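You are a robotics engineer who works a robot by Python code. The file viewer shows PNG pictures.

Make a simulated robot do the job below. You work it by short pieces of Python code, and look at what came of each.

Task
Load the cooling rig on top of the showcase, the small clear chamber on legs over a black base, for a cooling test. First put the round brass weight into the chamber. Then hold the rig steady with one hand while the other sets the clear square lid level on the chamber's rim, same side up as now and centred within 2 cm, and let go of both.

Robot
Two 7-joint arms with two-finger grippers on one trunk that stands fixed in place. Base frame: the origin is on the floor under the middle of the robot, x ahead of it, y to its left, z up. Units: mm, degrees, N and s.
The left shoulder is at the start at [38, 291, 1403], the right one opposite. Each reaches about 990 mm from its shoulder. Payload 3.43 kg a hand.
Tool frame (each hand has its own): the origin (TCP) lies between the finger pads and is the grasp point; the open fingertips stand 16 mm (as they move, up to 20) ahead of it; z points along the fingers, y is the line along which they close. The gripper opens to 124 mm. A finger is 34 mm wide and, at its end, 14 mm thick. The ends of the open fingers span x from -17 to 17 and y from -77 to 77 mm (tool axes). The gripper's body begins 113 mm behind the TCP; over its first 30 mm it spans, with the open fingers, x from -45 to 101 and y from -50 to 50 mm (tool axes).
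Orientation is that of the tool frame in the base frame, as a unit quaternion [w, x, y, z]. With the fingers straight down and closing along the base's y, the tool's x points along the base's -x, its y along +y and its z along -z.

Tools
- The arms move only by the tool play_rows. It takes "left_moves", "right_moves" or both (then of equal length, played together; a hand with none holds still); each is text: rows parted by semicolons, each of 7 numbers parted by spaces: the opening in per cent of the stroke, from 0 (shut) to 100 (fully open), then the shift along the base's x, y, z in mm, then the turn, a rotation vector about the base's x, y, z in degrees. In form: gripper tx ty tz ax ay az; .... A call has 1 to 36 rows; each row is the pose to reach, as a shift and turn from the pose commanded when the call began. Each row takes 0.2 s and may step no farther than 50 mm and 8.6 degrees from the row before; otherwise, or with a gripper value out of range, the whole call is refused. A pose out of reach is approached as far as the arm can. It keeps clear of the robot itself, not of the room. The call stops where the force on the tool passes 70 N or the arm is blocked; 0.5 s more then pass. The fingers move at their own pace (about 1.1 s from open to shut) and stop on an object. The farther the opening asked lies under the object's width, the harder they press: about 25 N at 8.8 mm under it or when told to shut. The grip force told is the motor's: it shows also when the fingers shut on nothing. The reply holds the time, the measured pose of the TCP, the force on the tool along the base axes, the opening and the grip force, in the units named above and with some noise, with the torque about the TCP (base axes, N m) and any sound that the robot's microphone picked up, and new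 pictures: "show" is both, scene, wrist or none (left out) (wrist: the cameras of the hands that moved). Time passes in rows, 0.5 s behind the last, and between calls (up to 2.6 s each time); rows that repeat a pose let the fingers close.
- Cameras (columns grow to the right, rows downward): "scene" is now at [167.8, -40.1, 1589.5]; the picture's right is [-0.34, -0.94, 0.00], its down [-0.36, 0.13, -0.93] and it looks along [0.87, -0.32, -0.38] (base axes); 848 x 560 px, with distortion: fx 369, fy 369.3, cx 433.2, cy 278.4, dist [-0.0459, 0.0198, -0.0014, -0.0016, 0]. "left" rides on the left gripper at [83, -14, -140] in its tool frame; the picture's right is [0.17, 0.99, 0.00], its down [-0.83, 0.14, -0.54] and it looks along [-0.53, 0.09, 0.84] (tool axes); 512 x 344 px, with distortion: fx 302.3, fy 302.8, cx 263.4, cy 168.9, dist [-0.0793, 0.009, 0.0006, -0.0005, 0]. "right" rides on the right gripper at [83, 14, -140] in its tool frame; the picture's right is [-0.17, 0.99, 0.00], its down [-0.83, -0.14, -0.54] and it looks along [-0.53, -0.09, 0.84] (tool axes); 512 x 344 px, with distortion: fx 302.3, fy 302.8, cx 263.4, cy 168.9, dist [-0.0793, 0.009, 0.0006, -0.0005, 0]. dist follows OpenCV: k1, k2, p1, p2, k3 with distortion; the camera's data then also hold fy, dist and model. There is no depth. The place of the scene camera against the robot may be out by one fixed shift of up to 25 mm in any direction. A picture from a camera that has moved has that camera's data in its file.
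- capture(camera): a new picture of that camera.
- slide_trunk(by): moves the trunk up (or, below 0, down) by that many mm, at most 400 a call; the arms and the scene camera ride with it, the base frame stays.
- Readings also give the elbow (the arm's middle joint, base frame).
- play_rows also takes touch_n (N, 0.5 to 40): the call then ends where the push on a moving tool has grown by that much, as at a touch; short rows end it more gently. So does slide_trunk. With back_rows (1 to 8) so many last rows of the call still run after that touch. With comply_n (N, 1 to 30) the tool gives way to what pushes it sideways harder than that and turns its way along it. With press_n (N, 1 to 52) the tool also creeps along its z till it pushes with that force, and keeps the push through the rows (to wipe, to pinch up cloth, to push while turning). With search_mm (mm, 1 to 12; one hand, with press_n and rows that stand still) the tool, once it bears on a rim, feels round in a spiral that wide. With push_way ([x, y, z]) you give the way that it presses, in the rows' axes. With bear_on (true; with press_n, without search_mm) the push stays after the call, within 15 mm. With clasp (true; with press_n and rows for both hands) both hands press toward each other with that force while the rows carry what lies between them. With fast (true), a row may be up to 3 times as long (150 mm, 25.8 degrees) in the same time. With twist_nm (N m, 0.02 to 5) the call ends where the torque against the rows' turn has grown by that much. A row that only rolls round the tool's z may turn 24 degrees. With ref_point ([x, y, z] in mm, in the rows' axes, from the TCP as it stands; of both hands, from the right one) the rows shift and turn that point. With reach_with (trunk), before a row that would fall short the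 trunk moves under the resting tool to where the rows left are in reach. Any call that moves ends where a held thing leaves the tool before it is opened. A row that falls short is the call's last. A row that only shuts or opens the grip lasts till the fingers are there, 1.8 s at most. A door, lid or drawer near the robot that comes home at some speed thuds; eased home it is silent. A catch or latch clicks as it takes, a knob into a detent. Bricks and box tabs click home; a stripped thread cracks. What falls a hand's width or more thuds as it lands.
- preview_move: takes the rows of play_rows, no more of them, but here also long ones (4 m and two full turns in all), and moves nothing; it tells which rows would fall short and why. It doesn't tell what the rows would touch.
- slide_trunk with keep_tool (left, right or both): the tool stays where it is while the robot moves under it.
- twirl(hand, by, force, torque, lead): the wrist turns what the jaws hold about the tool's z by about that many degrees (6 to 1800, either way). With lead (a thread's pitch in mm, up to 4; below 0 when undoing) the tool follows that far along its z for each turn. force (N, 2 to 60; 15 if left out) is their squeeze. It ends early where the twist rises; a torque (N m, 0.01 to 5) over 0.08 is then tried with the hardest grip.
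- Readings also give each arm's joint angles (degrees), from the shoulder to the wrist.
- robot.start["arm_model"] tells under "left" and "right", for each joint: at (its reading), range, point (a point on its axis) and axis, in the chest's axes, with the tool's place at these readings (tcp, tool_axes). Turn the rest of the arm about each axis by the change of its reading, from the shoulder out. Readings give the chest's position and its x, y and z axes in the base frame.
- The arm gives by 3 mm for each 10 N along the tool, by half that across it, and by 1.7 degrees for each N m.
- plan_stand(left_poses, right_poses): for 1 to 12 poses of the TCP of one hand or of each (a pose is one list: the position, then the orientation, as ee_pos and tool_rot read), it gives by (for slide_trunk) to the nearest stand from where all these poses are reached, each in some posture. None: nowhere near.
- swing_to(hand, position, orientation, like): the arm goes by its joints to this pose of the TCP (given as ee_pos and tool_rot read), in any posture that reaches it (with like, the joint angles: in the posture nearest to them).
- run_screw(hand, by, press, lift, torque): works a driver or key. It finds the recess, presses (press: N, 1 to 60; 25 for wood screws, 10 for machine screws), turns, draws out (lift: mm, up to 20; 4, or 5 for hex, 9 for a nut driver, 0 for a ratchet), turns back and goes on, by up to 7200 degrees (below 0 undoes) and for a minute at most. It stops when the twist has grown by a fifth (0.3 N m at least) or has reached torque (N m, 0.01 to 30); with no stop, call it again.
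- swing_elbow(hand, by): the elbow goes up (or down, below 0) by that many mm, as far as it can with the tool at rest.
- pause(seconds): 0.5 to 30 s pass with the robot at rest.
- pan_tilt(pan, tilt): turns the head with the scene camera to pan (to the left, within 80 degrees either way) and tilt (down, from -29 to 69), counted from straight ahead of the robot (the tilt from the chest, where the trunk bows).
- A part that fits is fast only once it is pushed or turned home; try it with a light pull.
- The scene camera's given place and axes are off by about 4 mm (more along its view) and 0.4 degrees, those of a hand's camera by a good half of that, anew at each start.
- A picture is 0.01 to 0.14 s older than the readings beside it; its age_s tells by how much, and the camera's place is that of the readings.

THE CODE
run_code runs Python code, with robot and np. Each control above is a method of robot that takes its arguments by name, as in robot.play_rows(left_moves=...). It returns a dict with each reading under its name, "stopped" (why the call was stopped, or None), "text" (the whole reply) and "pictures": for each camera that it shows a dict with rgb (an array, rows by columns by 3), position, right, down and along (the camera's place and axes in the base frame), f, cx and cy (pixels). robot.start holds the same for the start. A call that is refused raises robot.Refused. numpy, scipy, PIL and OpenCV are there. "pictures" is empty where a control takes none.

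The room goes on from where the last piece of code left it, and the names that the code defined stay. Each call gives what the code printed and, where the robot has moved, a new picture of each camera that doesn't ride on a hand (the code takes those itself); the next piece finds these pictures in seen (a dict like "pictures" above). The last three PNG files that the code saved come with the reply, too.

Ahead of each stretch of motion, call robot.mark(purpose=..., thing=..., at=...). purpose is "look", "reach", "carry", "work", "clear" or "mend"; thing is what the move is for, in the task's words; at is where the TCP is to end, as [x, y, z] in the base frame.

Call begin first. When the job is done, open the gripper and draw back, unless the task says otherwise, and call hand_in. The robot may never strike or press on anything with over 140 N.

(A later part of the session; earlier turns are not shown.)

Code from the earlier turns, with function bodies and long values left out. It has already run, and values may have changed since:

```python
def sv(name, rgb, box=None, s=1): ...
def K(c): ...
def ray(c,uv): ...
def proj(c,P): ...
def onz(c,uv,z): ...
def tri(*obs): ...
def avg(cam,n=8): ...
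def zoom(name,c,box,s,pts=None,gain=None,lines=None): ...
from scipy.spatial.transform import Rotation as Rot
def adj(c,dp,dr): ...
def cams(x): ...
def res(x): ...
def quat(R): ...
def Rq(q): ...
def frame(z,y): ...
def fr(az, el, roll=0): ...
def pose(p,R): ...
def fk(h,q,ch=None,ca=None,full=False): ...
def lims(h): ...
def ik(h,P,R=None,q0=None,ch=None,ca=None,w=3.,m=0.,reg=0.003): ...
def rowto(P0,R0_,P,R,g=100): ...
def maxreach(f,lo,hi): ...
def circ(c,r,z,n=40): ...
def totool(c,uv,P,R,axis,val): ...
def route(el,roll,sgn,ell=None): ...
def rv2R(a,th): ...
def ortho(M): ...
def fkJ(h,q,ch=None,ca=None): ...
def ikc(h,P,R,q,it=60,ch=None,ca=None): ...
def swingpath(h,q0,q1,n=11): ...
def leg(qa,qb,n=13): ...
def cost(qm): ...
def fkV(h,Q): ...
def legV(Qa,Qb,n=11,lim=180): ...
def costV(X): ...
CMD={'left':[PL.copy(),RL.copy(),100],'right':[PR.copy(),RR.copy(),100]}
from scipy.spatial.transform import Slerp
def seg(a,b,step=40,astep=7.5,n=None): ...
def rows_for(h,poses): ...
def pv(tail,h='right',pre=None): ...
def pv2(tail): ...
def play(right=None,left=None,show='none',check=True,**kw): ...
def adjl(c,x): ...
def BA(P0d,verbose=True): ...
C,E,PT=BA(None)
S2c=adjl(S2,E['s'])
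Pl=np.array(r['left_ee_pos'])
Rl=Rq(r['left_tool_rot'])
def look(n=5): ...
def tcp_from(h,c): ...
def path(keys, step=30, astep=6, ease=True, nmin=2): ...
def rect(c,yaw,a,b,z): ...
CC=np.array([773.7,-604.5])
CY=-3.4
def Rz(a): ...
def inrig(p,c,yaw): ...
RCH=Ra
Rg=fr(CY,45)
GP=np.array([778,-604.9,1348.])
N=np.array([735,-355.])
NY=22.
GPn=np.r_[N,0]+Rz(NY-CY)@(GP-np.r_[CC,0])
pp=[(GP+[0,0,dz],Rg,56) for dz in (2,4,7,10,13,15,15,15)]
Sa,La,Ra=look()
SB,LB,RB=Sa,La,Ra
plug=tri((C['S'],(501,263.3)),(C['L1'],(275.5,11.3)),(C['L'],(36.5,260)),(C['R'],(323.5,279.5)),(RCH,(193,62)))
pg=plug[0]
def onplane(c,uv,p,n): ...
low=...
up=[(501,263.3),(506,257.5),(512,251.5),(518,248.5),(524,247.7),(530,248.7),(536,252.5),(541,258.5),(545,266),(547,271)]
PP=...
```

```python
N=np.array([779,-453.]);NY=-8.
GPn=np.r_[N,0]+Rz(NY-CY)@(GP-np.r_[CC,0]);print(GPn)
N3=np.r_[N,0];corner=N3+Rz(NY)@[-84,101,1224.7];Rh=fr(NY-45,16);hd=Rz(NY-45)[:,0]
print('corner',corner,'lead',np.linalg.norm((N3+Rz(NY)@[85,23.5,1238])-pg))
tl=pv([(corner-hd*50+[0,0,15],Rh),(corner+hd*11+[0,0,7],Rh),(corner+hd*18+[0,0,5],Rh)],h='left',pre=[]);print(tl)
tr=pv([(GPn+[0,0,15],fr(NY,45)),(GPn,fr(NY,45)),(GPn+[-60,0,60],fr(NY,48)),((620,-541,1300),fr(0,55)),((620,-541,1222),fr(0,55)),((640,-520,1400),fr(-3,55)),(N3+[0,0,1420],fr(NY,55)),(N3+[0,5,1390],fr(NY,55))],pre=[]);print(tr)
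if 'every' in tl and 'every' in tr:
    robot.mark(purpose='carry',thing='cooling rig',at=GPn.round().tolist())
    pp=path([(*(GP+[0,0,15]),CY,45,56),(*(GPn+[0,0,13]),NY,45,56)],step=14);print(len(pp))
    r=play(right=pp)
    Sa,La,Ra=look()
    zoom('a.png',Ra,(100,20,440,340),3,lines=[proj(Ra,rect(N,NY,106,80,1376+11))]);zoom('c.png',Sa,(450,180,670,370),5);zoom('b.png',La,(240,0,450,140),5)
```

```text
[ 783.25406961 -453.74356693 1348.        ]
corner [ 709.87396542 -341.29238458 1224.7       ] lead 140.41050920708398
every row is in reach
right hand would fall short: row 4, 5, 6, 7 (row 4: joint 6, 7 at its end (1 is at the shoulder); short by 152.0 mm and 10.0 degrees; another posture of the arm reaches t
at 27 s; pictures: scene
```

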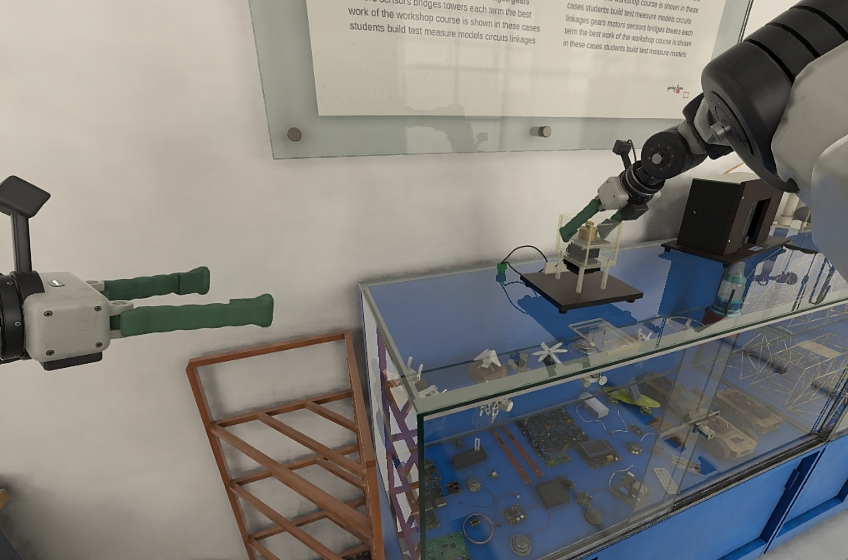

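```python
def test(N,NY,ell,el2=45,back=(-60,0,60)):
    N3=np.r_[N,0.];g=N3+Rz(NY-CY)@(GP-np.r_[CC,0])
    pre=path([(*(GP+[0,0,15]),CY,45,56),(*(g+[0,0,13]),NY,45,56)],step=14)
    t=pv([(g,fr(NY,45)),(g+back,fr(NY,el2)),((620,-541,1300),fr(0,ell)),((620,-541,1222),fr(0,ell)),((640,-520,1400),fr(-3,ell)),(N3+[0,0,1420],fr(NY,ell)),(N3+[0,3,1390],fr(NY,ell)),(g,fr(NY,45)),(GP+[0,0,15],fr(CY,45))],pre=pre)
    return len(pre),t
for N_,NY_ in (((779,-453),-8),((776,-456),-5),((774,-458),-3.4),((772,-460),0),((770,-462),4)):
    for ell in (45,50,55): print(N_,NY_,ell,test(N_,NY_,ell))
```

```text
(779, -453) -8 45 (14, 'right hand would fall short: row 17, 19, 20 (row 17: joint 6 at its end (1 is at the shoulder); short by 85.0 mm and 4.0 degrees; another posture of the arm reaches the l')
(779, -453) -8 50 (14, 'right hand would fall short: row 17, 18, 19, 20 (row 17: joint 6 at its end (1 is at the shoulder); short by 118.0 mm and 7.0 degrees; another posture of the arm reaches ')
(779, -453) -8 55 (14, 'right hand would fall short: row 17, 18, 19, 20 (row 17: joint 6 at its end (1 is at the shoulder); short by 135.0 mm and 10.0 degrees; another posture of the arm reaches')
(776, -456) -5 45 (14, 'every row is in reach')
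(776, -456) -5 50 (14, 'every row is in reach')
(776, -456) -5 55 (14, 'every row is in reach')
(774, -458) -3.4 45 (14, 'every row is in reach')
(774, -458) -3.4 50 (14, 'every row is in reach')
(774, -458) -3.4 55 (14, 'every row is in reach')
(772, -460) 0 45 (13, 'every row is in reach')
(772, -460) 0 50 (13, 'every row is in reach')
(772, -460) 0 55 (13, 'every row is in reach')
(770, -462) 4 45 (13, 'every row is in reach')
(770, -462) 4 50 (13, 'every row is in reach')
(770, -462) 4 55 (13, 'every row is in reach')
at 27 s; pictures: scene
```

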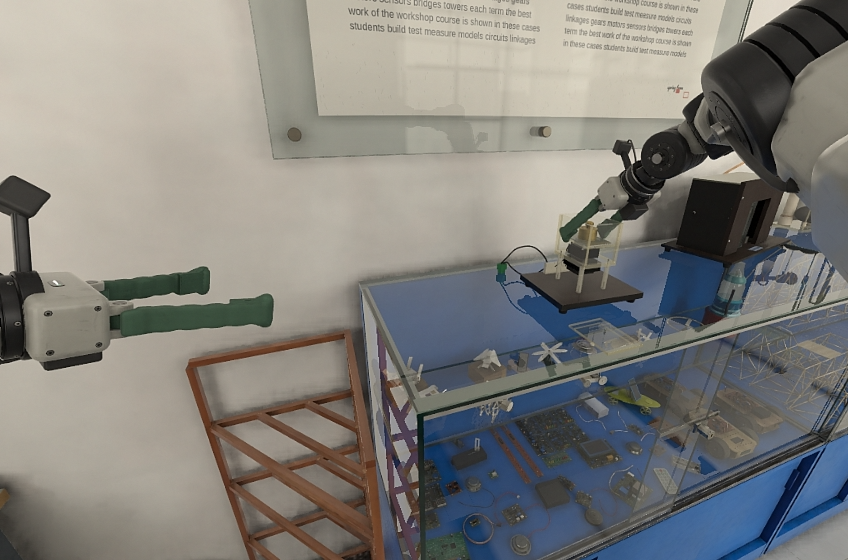

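```python
N=np.array([774,-459.5]);NY=CY
GPn=np.r_[N,0]+Rz(NY-CY)@(GP-np.r_[CC,0]);print(GPn)
N3=np.r_[N,0];corner=N3+Rz(NY)@[-84,101,1224.7];Rh=fr(-50,16);hd=Rz(-50)[:,0]
print('corner',corner,'lead',np.linalg.norm((N3+Rz(NY)@[85,23.5,1238])-pg))
tl=pv([(corner-hd*50+[0,0,15],Rh),(corner+hd*11+[0,0,7],Rh),(corner+hd*16+[0,0,5],Rh)],h='left',pre=[]);print(tl)
if 'every' in tl:
    robot.mark(purpose='carry',thing='cooling rig',at=GPn.round().tolist())
    pp=path([(*(GP+[0,0,15]),CY,45,56),(*(GPn+[0,0,13]),NY,45,56)],step=14);print(len(pp))
    r=play(right=pp)
    Sa,La,Ra=look()
    zoom('a.png',Ra,(100,20,440,340),3,lines=[proj(Ra,rect(N,NY,106,80,1376+11))]);zoom('c.png',Sa,(450,180,670,370),5);zoom('b.png',La,(240,0,450,140),5)
```

```text
[ 778.3 -459.9 1348. ]
corner [ 696.13779819 -353.696042   1224.7       ] lead 145.73033358891678
every row is in reach
13
clock: 30.8
left_ee_pos: [600.9, 59.0, 1397.3]
left_tool_rot: [0.281, 0.704, -0.366, 0.54]
left_wrist_force: [0.4, 0.1, 0.5]
left_moment: [0.01, 0.0, 0.03]
left_finger_gap: 123.9
left_finger_force: 0.1
left_joint angles: [140.4, 46.0, -122.0, 119.4, -2.2, -8.5, -69.3]
left_elbow: [285.2, 550.4, 1553.4]
right_ee_pos: [779.0, -460.7, 1358.8]
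right_tool_rot: [0.01, 0.923, -0.027, 0.383]
right_wrist_force: [-0.2, 0.0, -8.9]
right_moment: [-0.05, 0.03, 0.0]
right_finger_gap: 82.2
right_finger_force: 25.3
right_joint angles: [152.4, -1.6, 144.4, 79.3, 34.0, 10.6, 9.9]
right_elbow: [322.9, -298.0, 1663.8]
right joints allow a turn about the tool's z of: [160.0, 0.0]
trunk travel left (down, up): [-548.0, 42.0]
chest position: [21.2, 0.3, 1408.1]
chest axes: [[0.962, 0.0002, -0.2731], [0.0, 1.0, 0.0005], [0.2731, -0.0005, 0.962]]
head pan, tilt: [-20.1, 22.3]
at 31 s; pictures: scene, a.png, c.png, b.png
```

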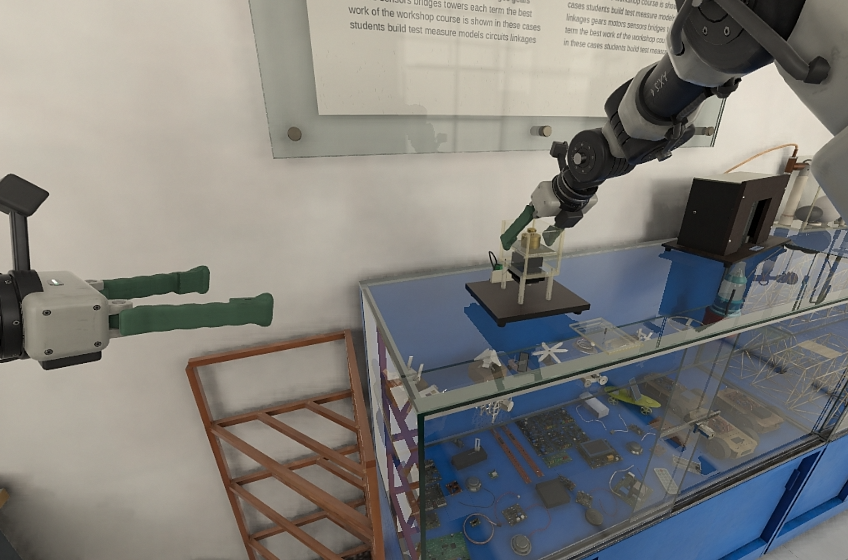

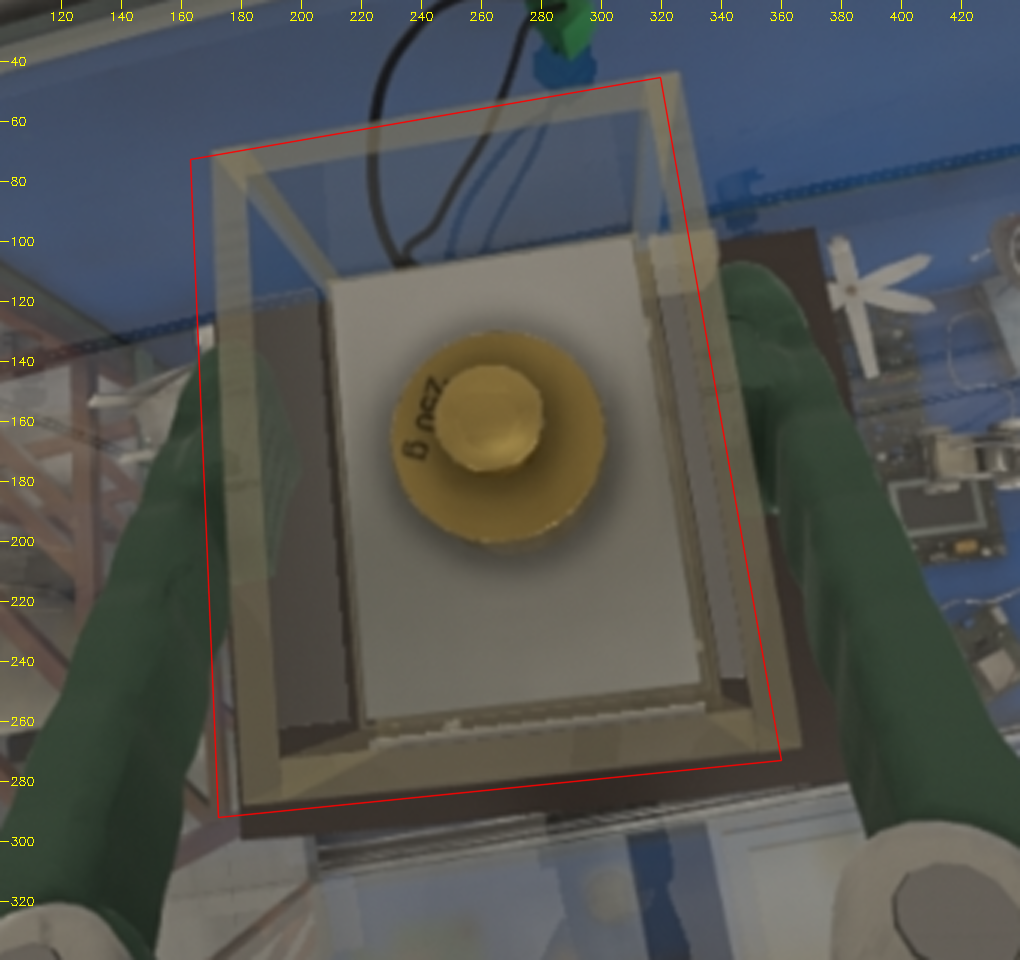

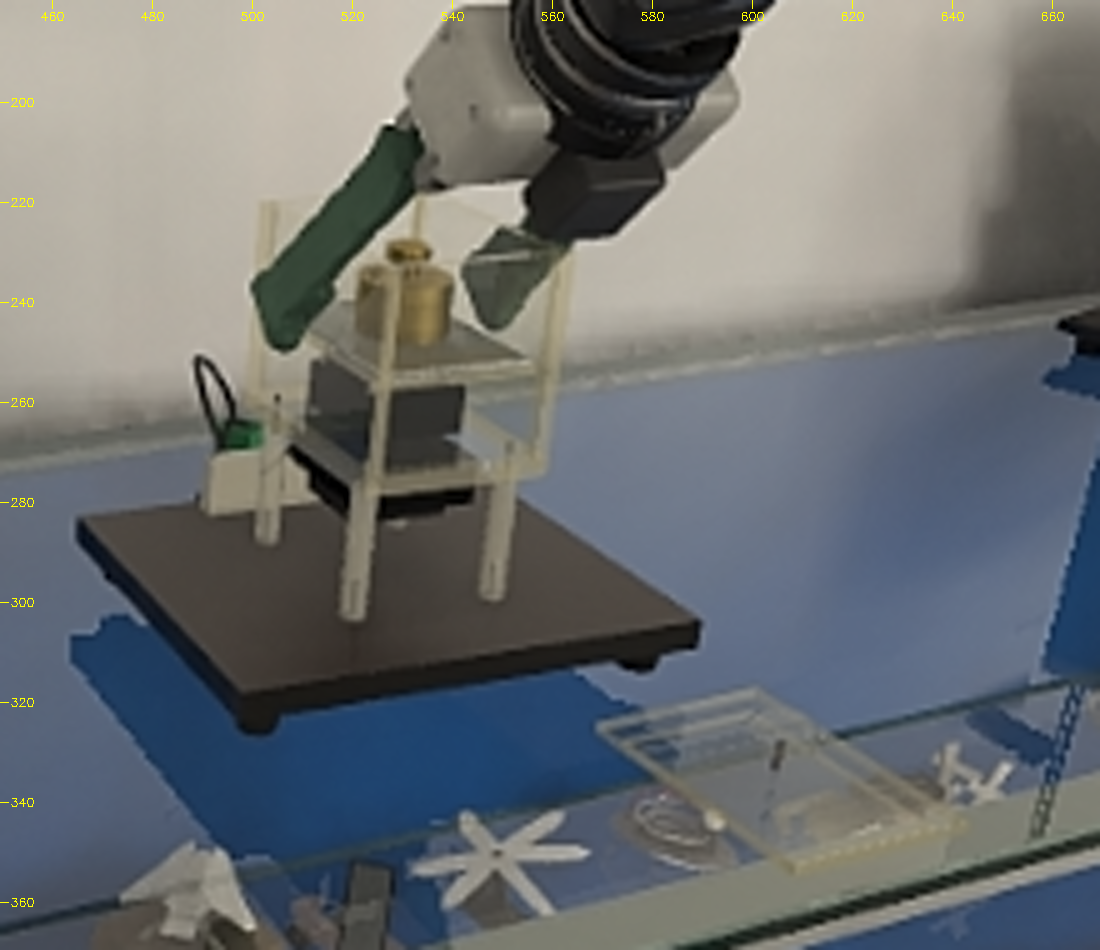

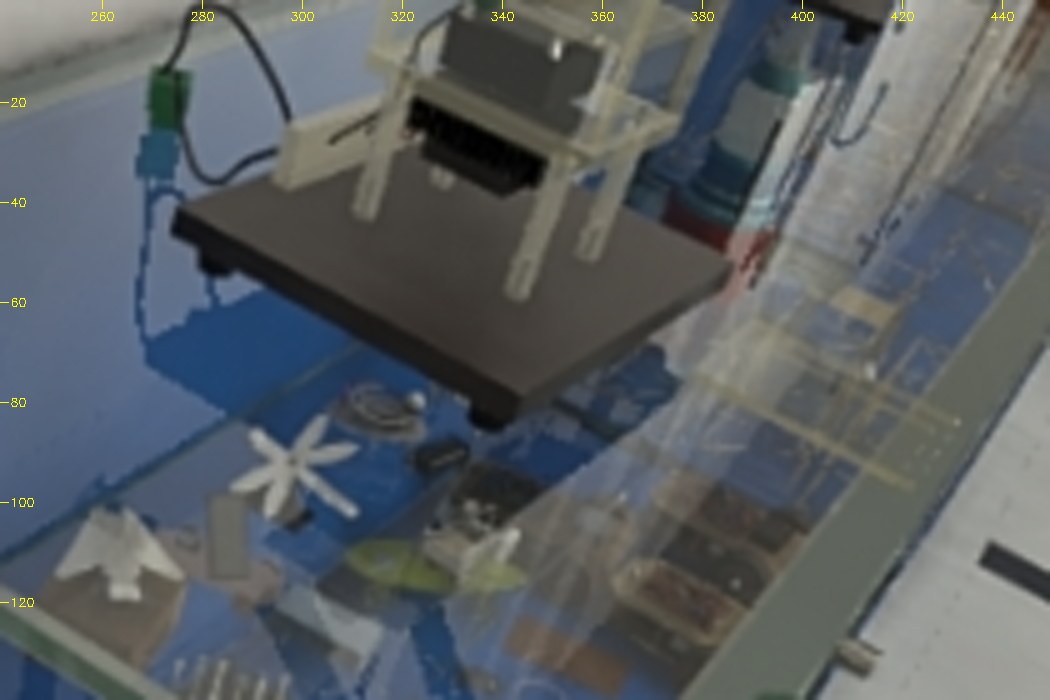

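```python
pp=[(GPn+[0,0,dz],Rg,56) for dz in (10,7,5,3.5,2,1,0,0,0)]
r=play(right=pp,touch_n=13)
Sa,La,Ra=look()
zoom('a.png',Ra,(100,0,440,340),3,lines=[proj(Ra,rect(N,NY,106,80,1376))]);zoom('c.png',Sa,(450,180,670,370),5);zoom('b.png',La,(250,0,400,110),7)
```

```text
clock: 32.7
left_ee_pos: [600.7, 59.2, 1396.7]
left_tool_rot: [0.282, 0.704, -0.366, 0.539]
left_wrist_force: [0.0, 0.0, 0.1]
left_mean force: [0.06, -0.19, 0.18]
left_moment: [0.0, -0.01, 0.0]
left_finger_gap: 123.9
left_finger_force: 0.0
left_joint angles: [140.3, 46.0, -122.0, 119.3, -2.2, -8.5, -69.3]
left_elbow: [285.2, 550.4, 1553.4]
right_ee_pos: [777.7, -461.3, 1348.9]
right_tool_rot: [0.011, 0.923, -0.027, 0.383]
right_wrist_force: [-0.2, -0.1, -9.4]
right_mean force: [0.55, -0.03, -9.78]
right_moment: [-0.02, -0.05, -0.01]
right_finger_gap: 82.2
right_finger_force: 24.8
right_joint angles: [151.6, -1.8, 144.4, 80.1, 33.8, 9.1, 9.7]
right_elbow: [326.8, -299.6, 1660.3]
right joints allow a turn about the tool's z of: [160.0, 0.0]
trunk travel left (down, up): [-548.0, 42.0]
chest position: [20.9, 0.3, 1408.1]
chest axes: [[0.962, 0.0001, -0.2729], [0.0, 1.0, 0.0005], [0.2729, -0.0005, 0.962]]
head pan, tilt: [-20.1, 22.3]
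at 33 s; pictures: scene, a.png, c.png, b.png
```

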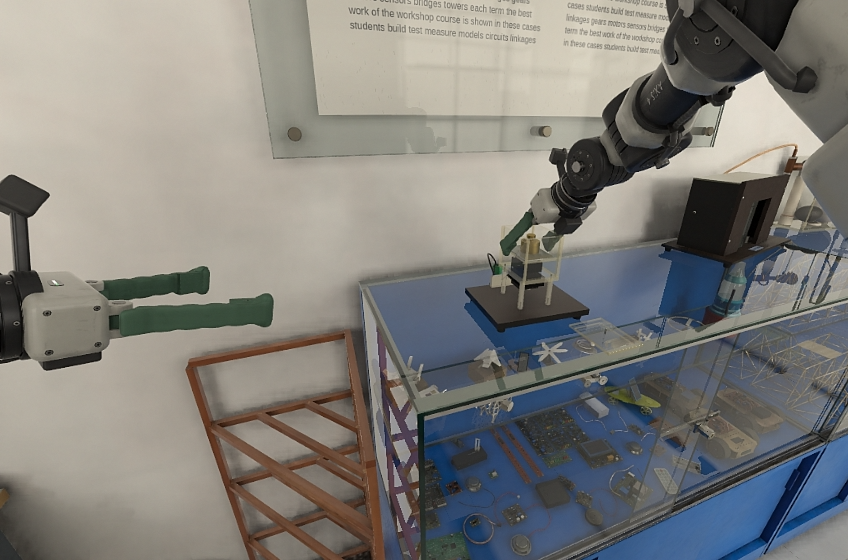

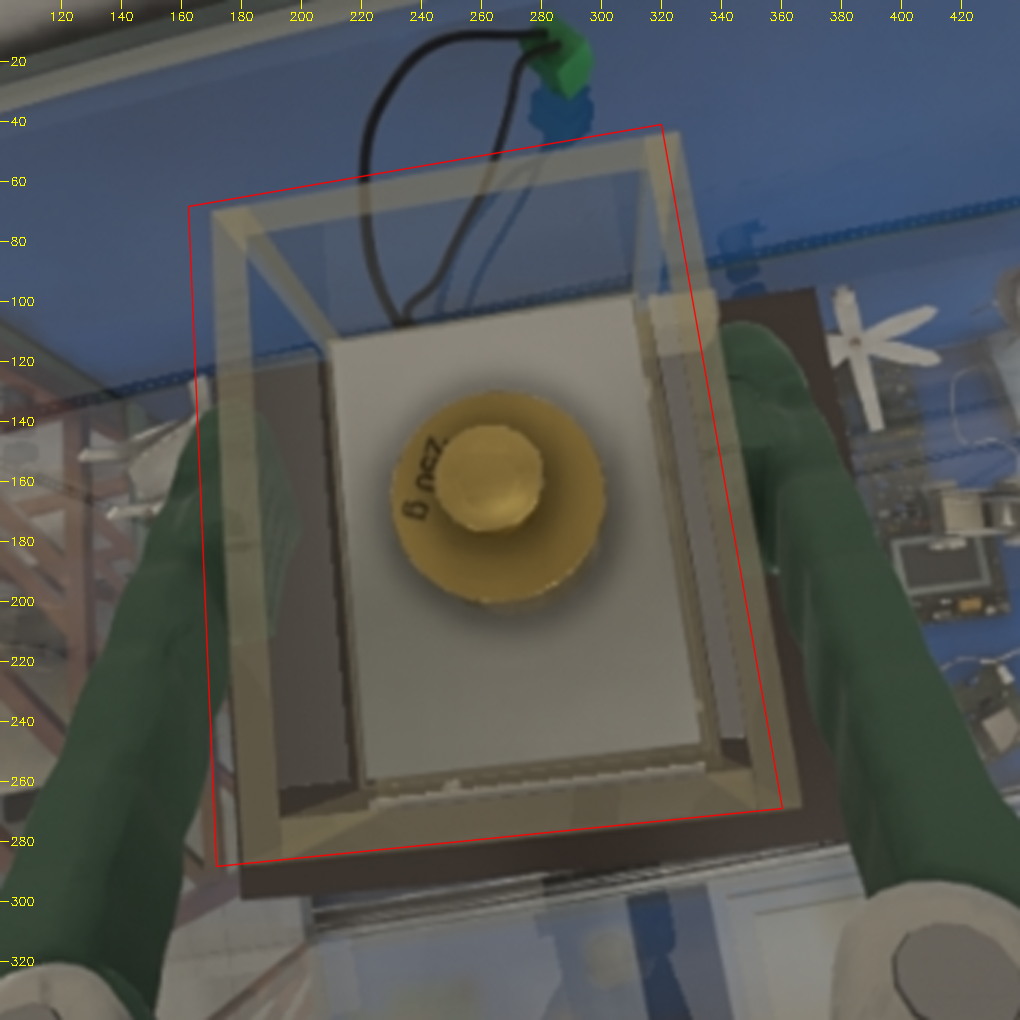

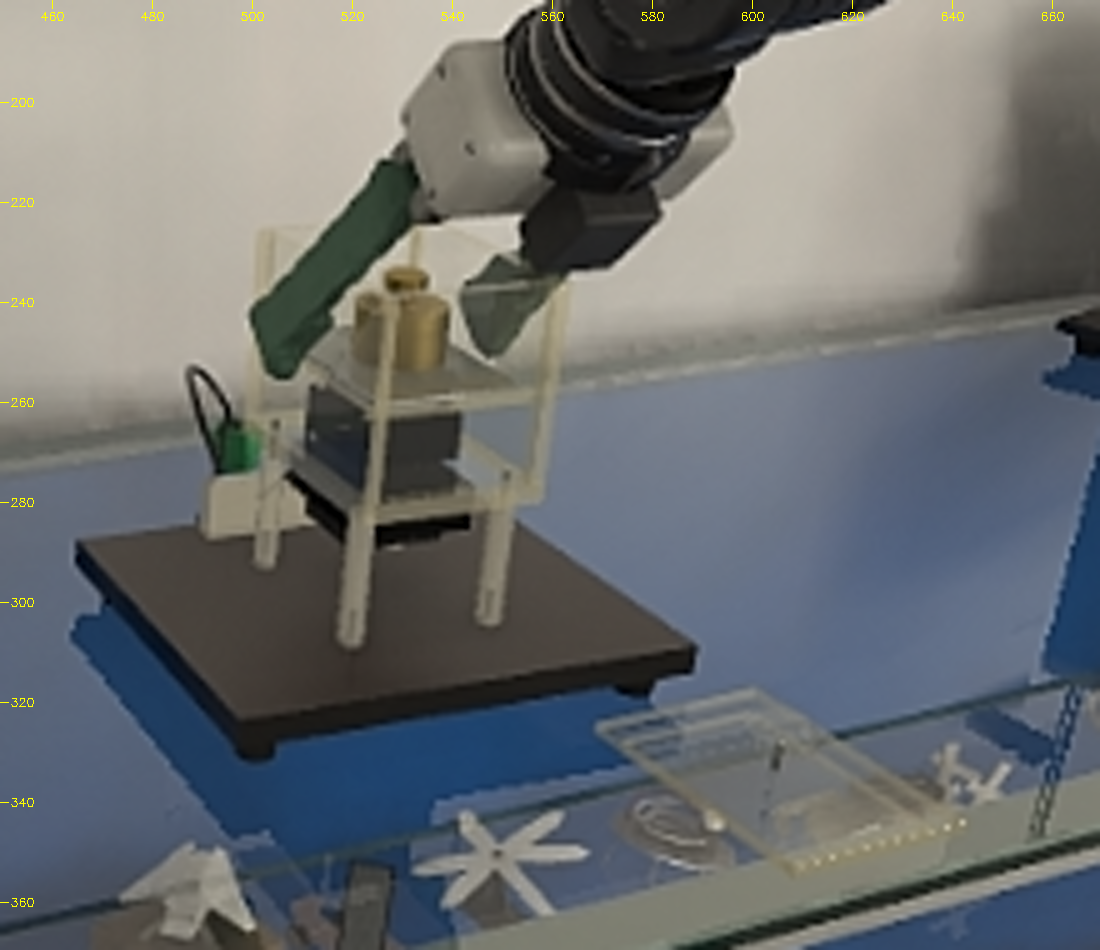

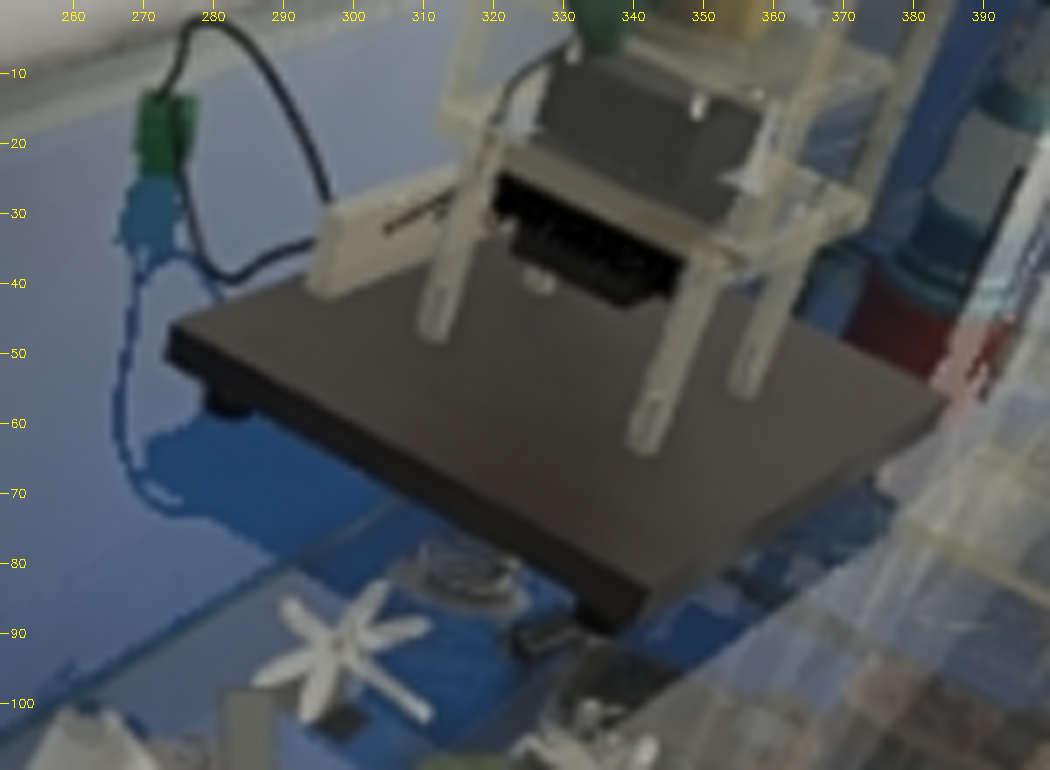

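```python
pp=[(GPn+[0,0,dz],Rg,56) for dz in (-1,-2,-3,-4,-5,-5,-5)]
r=play(right=pp,touch_n=8)
```

```text
clock: 34.1
left_ee_pos: [600.3, 59.3, 1396.7]
left_tool_rot: [0.282, 0.704, -0.366, 0.539]
left_wrist_force: [0.0, 0.5, -0.2]
left_moment: [0.04, -0.02, -0.01]
left_finger_gap: 123.9
left_finger_force: 0.0
left_joint angles: [140.3, 46.0, -122.0, 119.3, -2.2, -8.5, -69.3]
left_elbow: [285.2, 550.4, 1553.4]
right_ee_pos: [777.2, -461.3, 1348.9]
right_tool_rot: [0.011, 0.923, -0.028, 0.383]
right_wrist_force: [-0.8, 0.5, -7.6]
right_moment: [-0.09, -0.06, -0.13]
right_finger_gap: 82.2
right_finger_force: 25.2
right_joint angles: [151.6, -1.9, 144.3, 80.3, 33.8, 8.9, 9.7]
right_elbow: [326.8, -299.6, 1660.3]
right joints allow a turn about the tool's z of: [160.0, 0.0]
trunk travel left (down, up): [-548.0, 43.0]
chest position: [20.4, 0.4, 1407.8]
chest axes: [[0.9621, 0.0001, -0.2728], [0.0, 1.0, 0.0003], [0.2728, -0.0003, 0.9621]]
head pan, tilt: [-20.1, 22.3]
stopped in row 4 (right hand): the force on the tool changed by as much as was asked; the commanded pose now lies on the row's line, as far along as the tool got
at 34 s; pictures: scene
```

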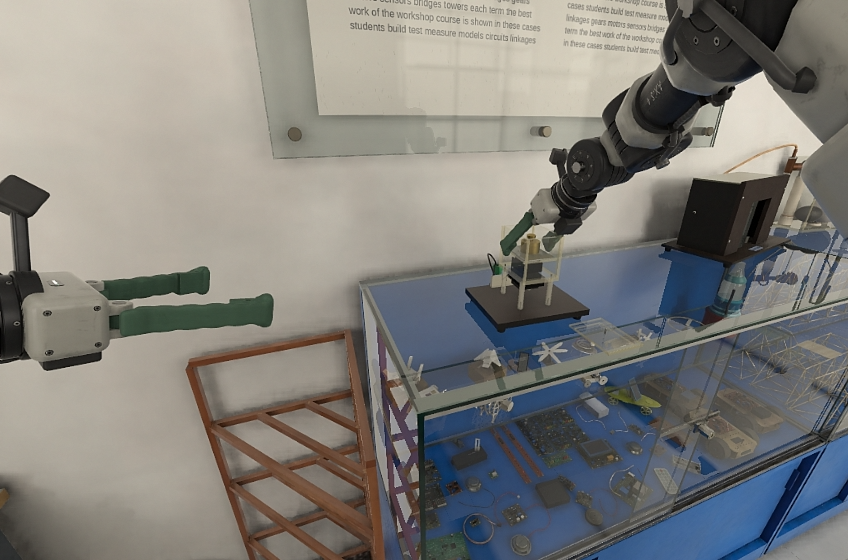

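```python
CMD['right']=[GPn+[0,0,-0.5],Rg,56]
print('corner',tri((Sa,(498,323.3)),(La,(342.3,84)),(Ra,(180,299))),'FL',tri((Sa,(464.5,287.5)),(La,(273.7,46))),'NR',tri((Sa,(588.5,308.3)),(La,(384.3,56.3))))
rimpx=[(180.5,287.5),(366.5,268.5),(326,43.5),(170,70.3)]
for z in (1374,1376,1378):
    Q=np.array([onz(Ra,uv,z) for uv in rimpx]);print(z,Q.mean(0).round(1),np.linalg.norm(Q-np.roll(Q,1,0),axis=1).round(1),np.degrees(np.arctan2(*((Q[2]+Q[3]-Q[0]-Q[1])[1::-1]))).round(2))
for yy in (15,25):
  print([totool(S2c,uv,Pl,Rl,1,yy) for uv in [(101,359),(46,370),(0,364)]])
Rlid=fr(0.2,55);LC=np.array([618.7,-540.9])
P=CMD['right'][0]
pr=[(P+[0,0,-0.5],Rg,66),(P+[0,0,-0.5],Rg,78),(P+[0,0,-0.5],Rg,82)]+path([(*P,CY,45,82),(P[0]-45,P[1]+2,P[2]+8,CY,45,82),(P[0]-92,P[1]+3,P[2]+8,CY,46,82),(645,-495,1325,-2,50,82),(619,-540.9,1255,0.2,55,82)],step=24)
corner=np.array([696,-355.5,1224.7]);Rh=fr(-49,18);hd=Rz(-49)[:,0]
pl=seg(CMD['left'],(corner-hd*38+[0,0,22],Rh,58),n=len(pr))
print(len(pr),robot.preview_move(right_moves=rows_for('right',pr),left_moves=rows_for('left',pl))['text'])
print(pv([(corner+hd*10+[0,0,8],Rh),(corner+hd*15+[0,0,8],Rh)],h='left',pre=pl))
print(pv([((619,-541,1222),Rlid),((630,-530,1380),fr(-1,55)),((690,-490,1425),fr(CY,55)),((774,-461,1420),fr(CY,55)),((774,-458,1392),fr(CY,55))],pre=pr))
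```

```text
corner (array([ 696.4, -355.9, 1225.8]), [0.3, 0.9, 0.7]) FL (array([ 865.1, -363.2, 1227.1]), [0.2, 0.2]) NR (array([ 683.9, -556.4, 1227.5]), [0.1, 0.1])
1374 [ 773.4 -462.6 1374. ] [105.6  79.8 105.8  79.8] -3.45
1376 [ 772.9 -462.7 1376. ] [104.   78.6 104.2  78.6] -3.45
1378 [ 772.3 -462.9 1378. ] [102.4  77.3 102.6  77.4] -3.45
[array([ -46.5,   15. , -110.5]), array([ -47.1,   15. , -144.1]), array([ -35.5,   15. , -166.9])]
[array([ -42.2,   25. , -112.9]), array([ -42.8,   25. , -145.7]), array([ -31.5,   25. , -167.9])]
16 every row is in reach
every row is in reach
every row is in reach
at 34 s; pictures: scene
```

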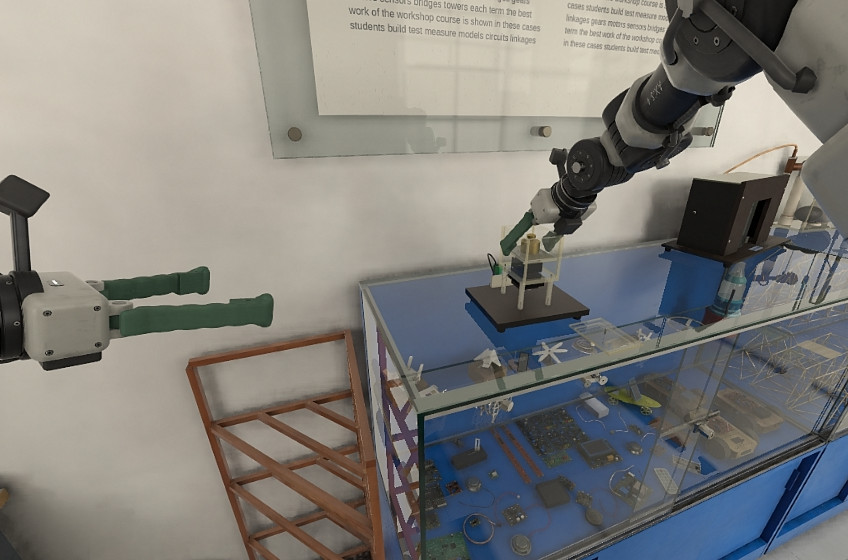

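```python
def eseg(a,b,n):
    s=np.linspace(0,1,n+1)[1:];s=0.3*s+0.7*(3*s**2-2*s**3);sl=Slerp([0,1],Rot.from_matrix([a[1],b[1]]))
    return [(np.array(a[0])+(np.array(b[0])-a[0])*t,sl(min(t,1)).as_matrix(),a[2]+(b[2]-a[2])*t) for t in s]
corner=np.array([696,-356,1225.])
pl=eseg(CMD['left'],(corner-hd*38+[0,0,22],Rh,58),len(pr))
robot.mark(purpose='reach',thing='clear square lid',at=[619,-541,1223])
r=play(right=pr,left=pl)
Sa,La,Ra=look(8)
zoom('a.png',Ra,(100,40,440,344),3,gain=2,lines=[proj(Ra,rect(LC,0.2,106,80,1208))]);zoom('b.png',La,(100,0,440,300),3,gain=1.5,lines=[proj(La,rect((773.2+2.5,-462.6),-3.45,173,203,1225))])
```

```text
clock: 39.2
left_ee_pos: [669.7, -327.3, 1243.6]
left_tool_rot: [0.245, 0.735, -0.338, 0.535]
left_wrist_force: [-0.5, -1.2, -0.2]
left_moment: [-0.02, -0.01, 0.02]
left_finger_gap: 71.4
left_finger_force: 0.0
left_joint angles: [102.3, -11.7, -96.0, 65.0, -13.6, -26.3, -81.7]
left_elbow: [407.4, 183.4, 1377.2]
right_ee_pos: [616.8, -542.8, 1252.9]
right_tool_rot: [0.001, 0.954, 0.001, 0.3]
right_wrist_force: [-1.4, 0.6, 0.6]
right_moment: [0.02, 0.02, -0.01]
right_finger_gap: 101.5
right_finger_force: 0.0
right_joint angles: [152.7, 3.4, 131.9, 101.3, 46.1, 4.3, -12.0]
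right_elbow: [314.2, -337.6, 1665.6]
left joints allow a turn about the tool's z of: [10.0, -90.0]
right joints allow a turn about the tool's z of: [190.0, 0.0]
trunk travel left (down, up): [-548.0, 43.0]
chest position: [19.9, -0.3, 1408.0]
chest axes: [[0.9626, 0.0, -0.2709], [0.0, 1.0, -0.0001], [0.2709, 0.0001, 0.9626]]
head pan, tilt: [-20.1, 22.3]
at 39 s; pictures: scene, a.png, b.png
```

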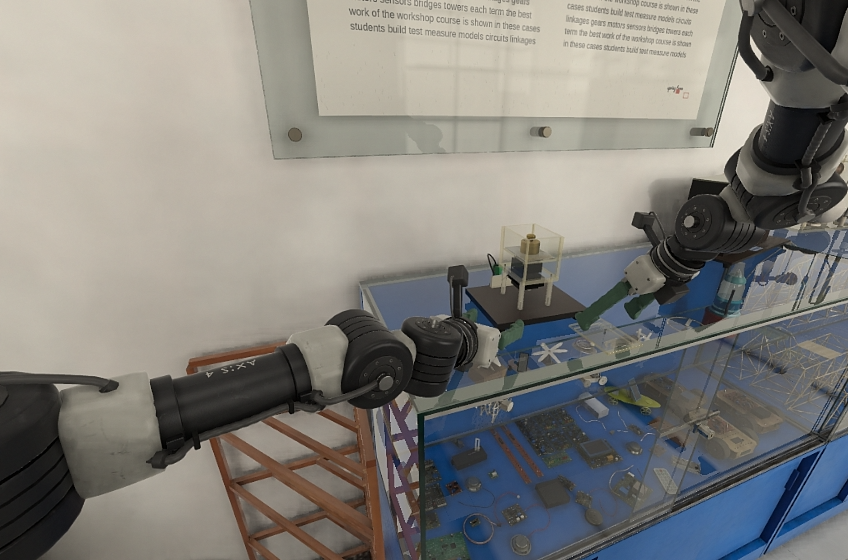

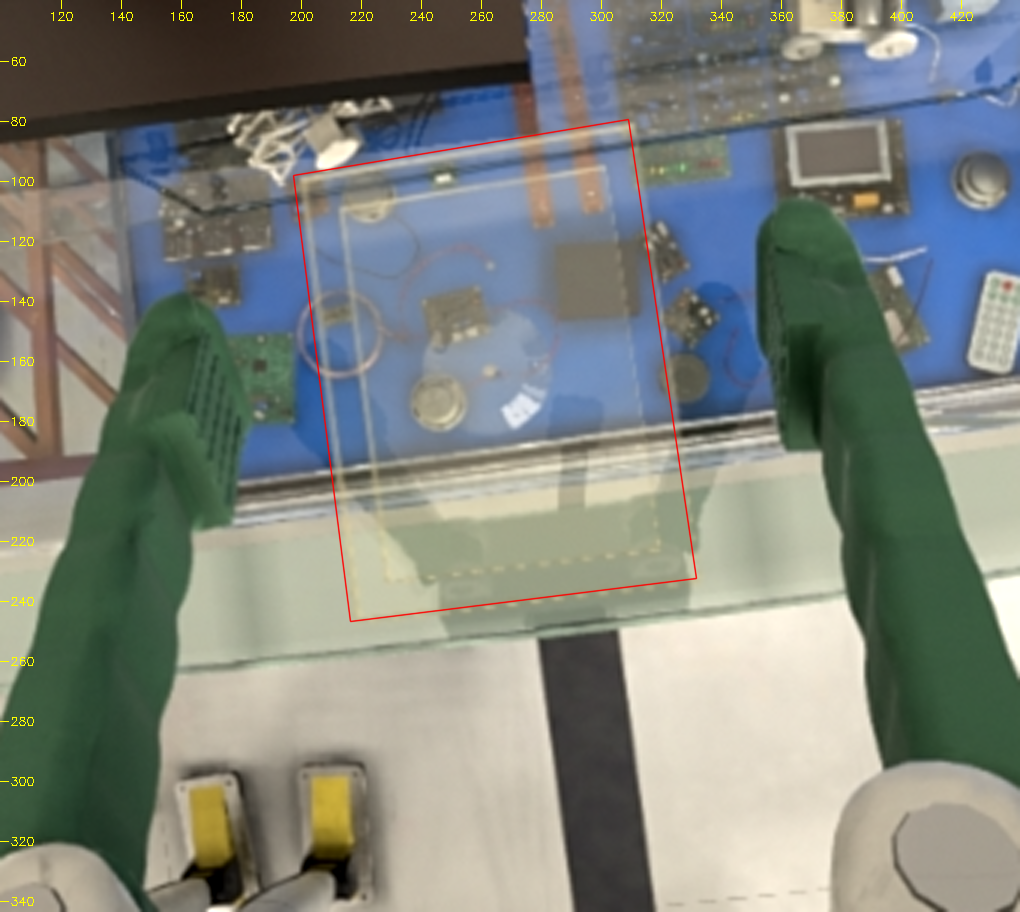

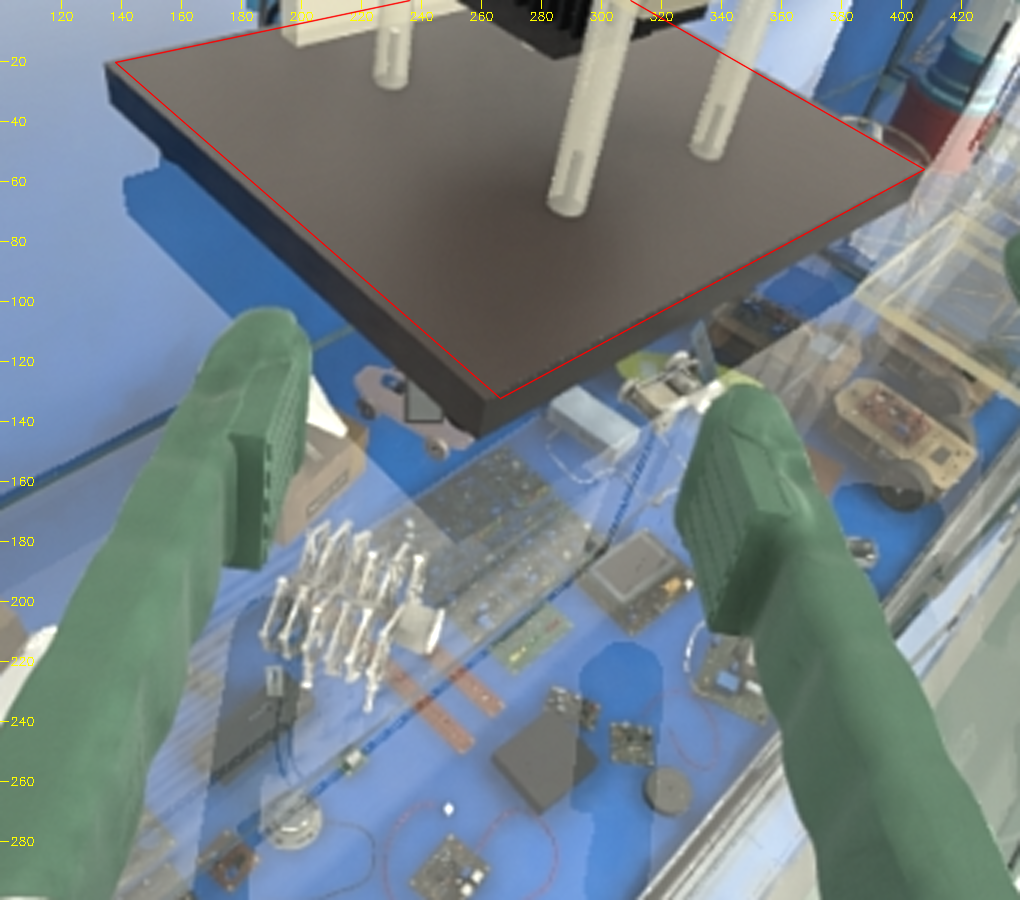

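```python
S3,L3,R3=Sa,La,Ra
zoom('a.png',R3,(185,68,345,258),6,gain=2.5);zoom('b.png',L3,(370,50,512,190),7,gain=2.5);zoom('c.png',L3,(235,105,295,155),12,gain=2.5)
print(CMD['left'][0],CMD['right'][0])
print(onz(L3,(261.3,133),1225),onz(L3,(134.7,20.5),1225),onz(L3,(408,56),1225))
```

```text
[ 671.0697569  -327.32103595 1247.        ] [ 619.  -540.9 1255. ]
[ 696.97610224 -352.86758261 1225.        ] [ 869.21774041 -363.87195713 1225.        ] [ 683.13293733 -559.45710091 1225.        ]
at 39 s; pictures: a.png, b.png, c.png
```

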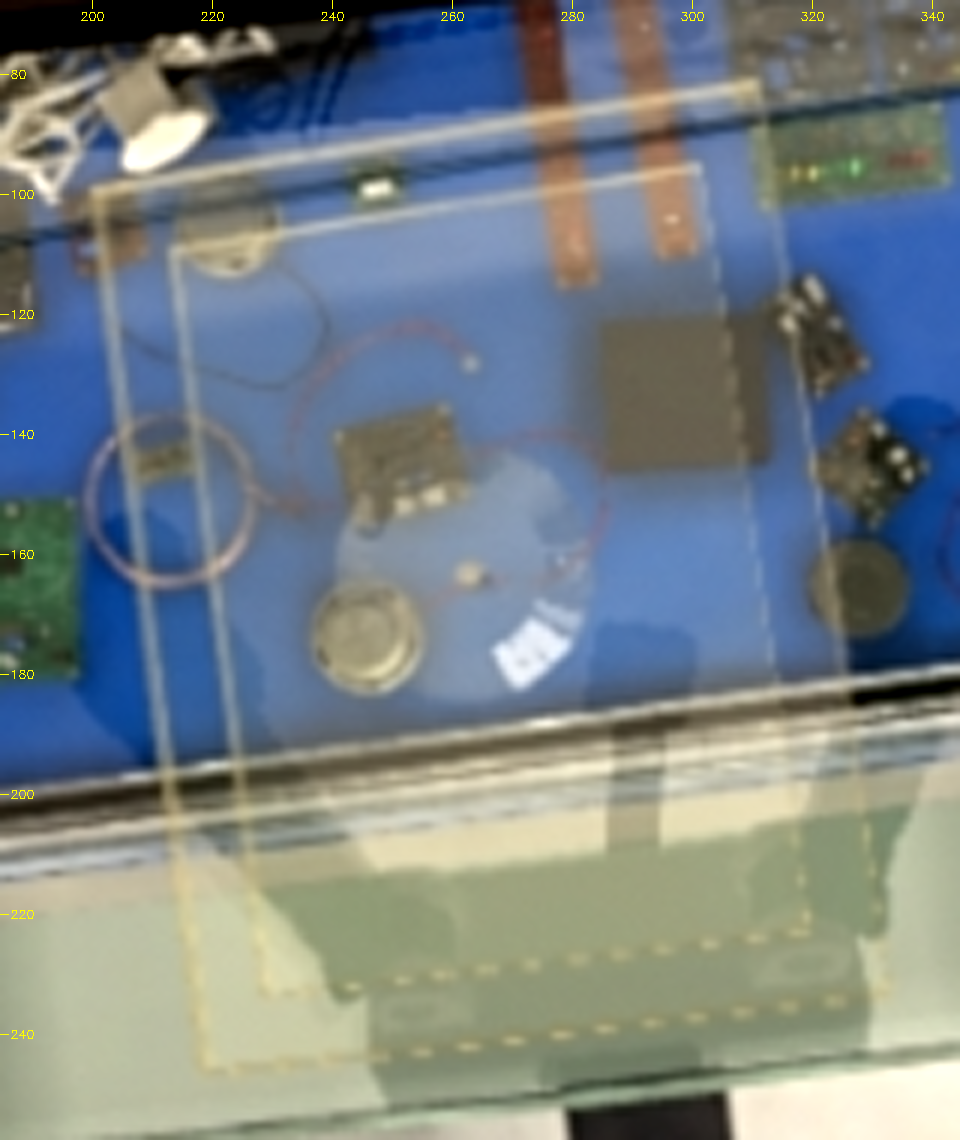

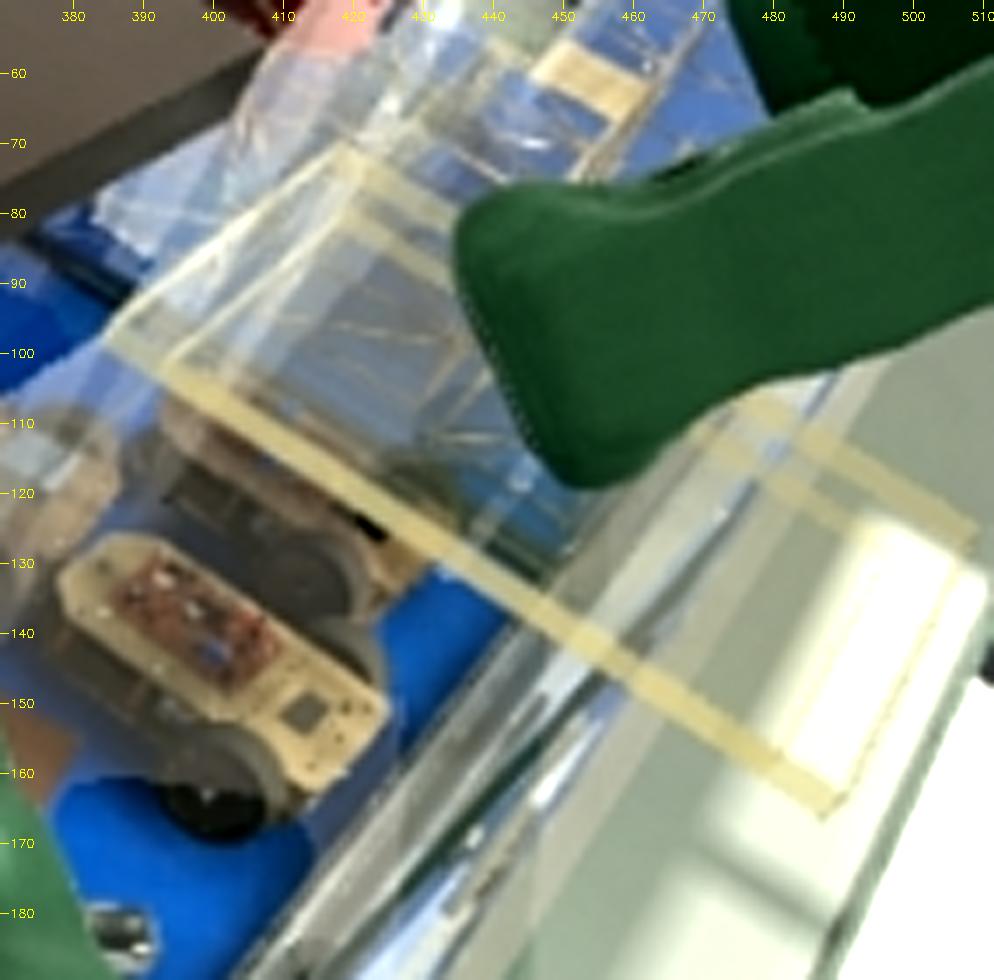

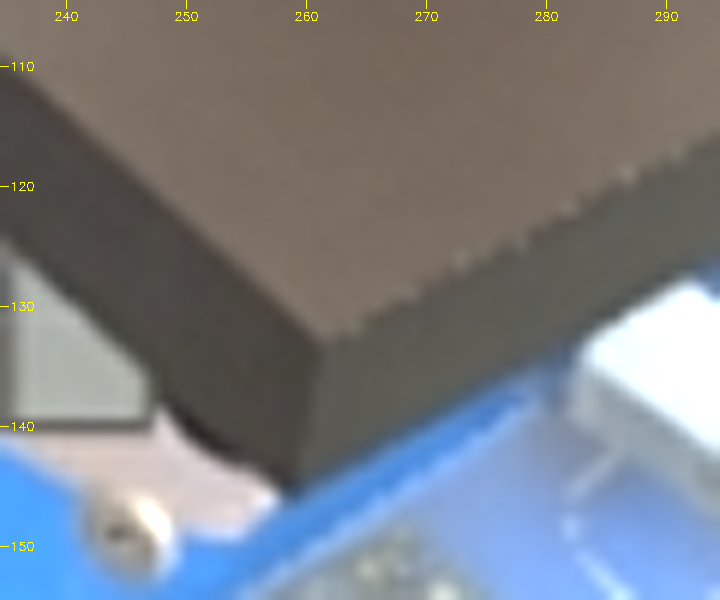

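```python
lp=[(218.5,246.5),(333,232.5),(310.8,80.5),(199.7,98.5)];ll=[(489,163.5),(509.5,124.5),(420,69.5),(385,96.7)]
def quad(c,px,z):
    Q=np.array([onz(c,uv,z) for uv in px]);return Q.mean(0).round(1),np.linalg.norm(Q-np.roll(Q,1,0),axis=1).round(1),np.degrees(np.arctan2(*((Q[2]+Q[3]-Q[0]-Q[1])[1::-1]))).round(2)
for z in (1206,1208,1210): print(quad(R3,lp,z))
print('plug',quad(R3,[(228.5,233.3),(319.5,222.5),(301.3,94.7),(212.7,108.7)],1204))
for a,b in zip(lp,ll): print(tri((R3,a),(L3,b)))
print(onplane(L3,(487.3,166.7),np.array([565,-501,0]),np.array([0,1,0])),onplane(L3,(489,163.5),np.array([565,-501,0]),np.array([0,1,0])))
cn=onz(L3,(261.3,133),1225);print(onplane(L3,(259,146.3),cn,hd))
for z in (1222,1225,1228):
    a,b,c=[onz(L3,uv,z) for uv in [(261.3,133),(134.7,20.5),(408,56)]];print(z,a.round(1),np.linalg.norm(b-a),np.linalg.norm(c-a))
print(tri((L3,(261.3,133)),(S3,(498,323.7))))
```

```text
(array([ 618.3, -542.1, 1206. ]), array([106.4,  80.2, 106.2,  80.2]), np.float64(0.1))
(array([ 618.2, -542.2, 1208. ]), array([105.4,  79.4, 105.2,  79.5]), np.float64(0.1))
(array([ 618.1, -542.4, 1210. ]), array([104.4,  78.7, 104.2,  78.7]), np.float64(0.1))
plug (array([ 618. , -542.1, 1204. ]), array([89.9, 64.3, 90.1, 64.3]), np.float64(-0.01))
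(array([ 564.6, -502.1, 1206.5]), [0.5, 0.5])
(array([ 564.6, -582. , 1208.2]), [1.1, 1.1])
(array([ 669.7, -581.7, 1209.4]), [0.7, 0.7])
(array([ 671.2, -501.8, 1205.6]), [0.4, 0.4])
[ 563.37142404 -501.         1203.85424227] [ 564.34986313 -501.         1207.24739275]
[ 696.71983627 -353.09035122 1212.17637009]
1222 [ 698.8 -355.4 1222. ] 176.339902219863 211.54803935784338
1225 [ 697.  -352.9 1225. ] 172.59281033247348 207.05280071875978
1228 [ 695.1 -350.3 1228. ] 168.84571844508386 202.5575620796761
(array([ 698.3, -355.8, 1223.5]), [1.3, 1.3])
at 39 s; pictures: none, as the robot has not moved
```

```python
cornerC=np.array([698.2,-353.0,1228.4]);Rh=fr(-48.5,18);hd=Rz(-48.5)[:,0]
HP=cornerC+hd*10+[0,0,5]
LG=np.array([621.3,-540.4,1232.]);Rlid=fr(0.1,55)
robot.mark(purpose='reach',thing='cooling rig',at=HP.round().tolist())
pl=eseg(CMD['left'],(HP,Rh,50),6)+[(HP,Rh,44),(HP,Rh,37.5),(HP,Rh,37.5),(HP,Rh,37.5)]
pr=eseg(CMD['right'],(LG,Rlid,73),8)+[(LG,Rlid,73)]*2
r=play(right=pr,left=pl)
Sa,La,Ra=look(6)
zoom('b.png',La,(100,0,512,300),2.5,gain=1.5);zoom('c.png',Sa,(440,200,700,390),4)
```

```text
clock: 42.6
left_ee_pos: [702.7, -361.2, 1230.1]
left_tool_rot: [0.244, 0.737, -0.334, 0.534]
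left_wrist_force: [-4.0, 3.7, 1.4]
left_mean force: [-4.6, 2.99, 0.95]
left_moment: [0.05, 0.01, -0.06]
left_finger_gap: 49.5
left_finger_force: 6.9
left_joint angles: [93.9, -20.8, -83.7, 45.3, -13.7, -20.0, -99.7]
left_elbow: [380.3, 124.5, 1332.1]
right_ee_pos: [621.4, -540.9, 1232.8]
right_tool_rot: [0.002, 0.954, 0.001, 0.3]
right_wrist_force: [-0.2, -0.7, -0.6]
right_mean force: [0.02, 0.06, 0.26]
right_moment: [-0.01, 0.01, 0.01]
right_finger_gap: 91.0
right_finger_force: 0.0
right_joint angles: [150.3, 3.7, 132.9, 101.0, 45.6, 2.0, -11.9]
right_elbow: [325.7, -339.4, 1657.2]
left joints allow a turn about the tool's z of: [0.0, -10.0]
right joints allow a turn about the tool's z of: [190.0, 0.0]
trunk travel left (down, up): [-548.0, 43.0]
chest position: [18.7, 0.9, 1409.2]
chest axes: [[0.9628, -0.0001, -0.2702], [0.0, 1.0, -0.0004], [0.2702, 0.0004, 0.9628]]
head pan, tilt: [-20.1, 22.3]
at 43 s; pictures: scene, b.png, c.png
```

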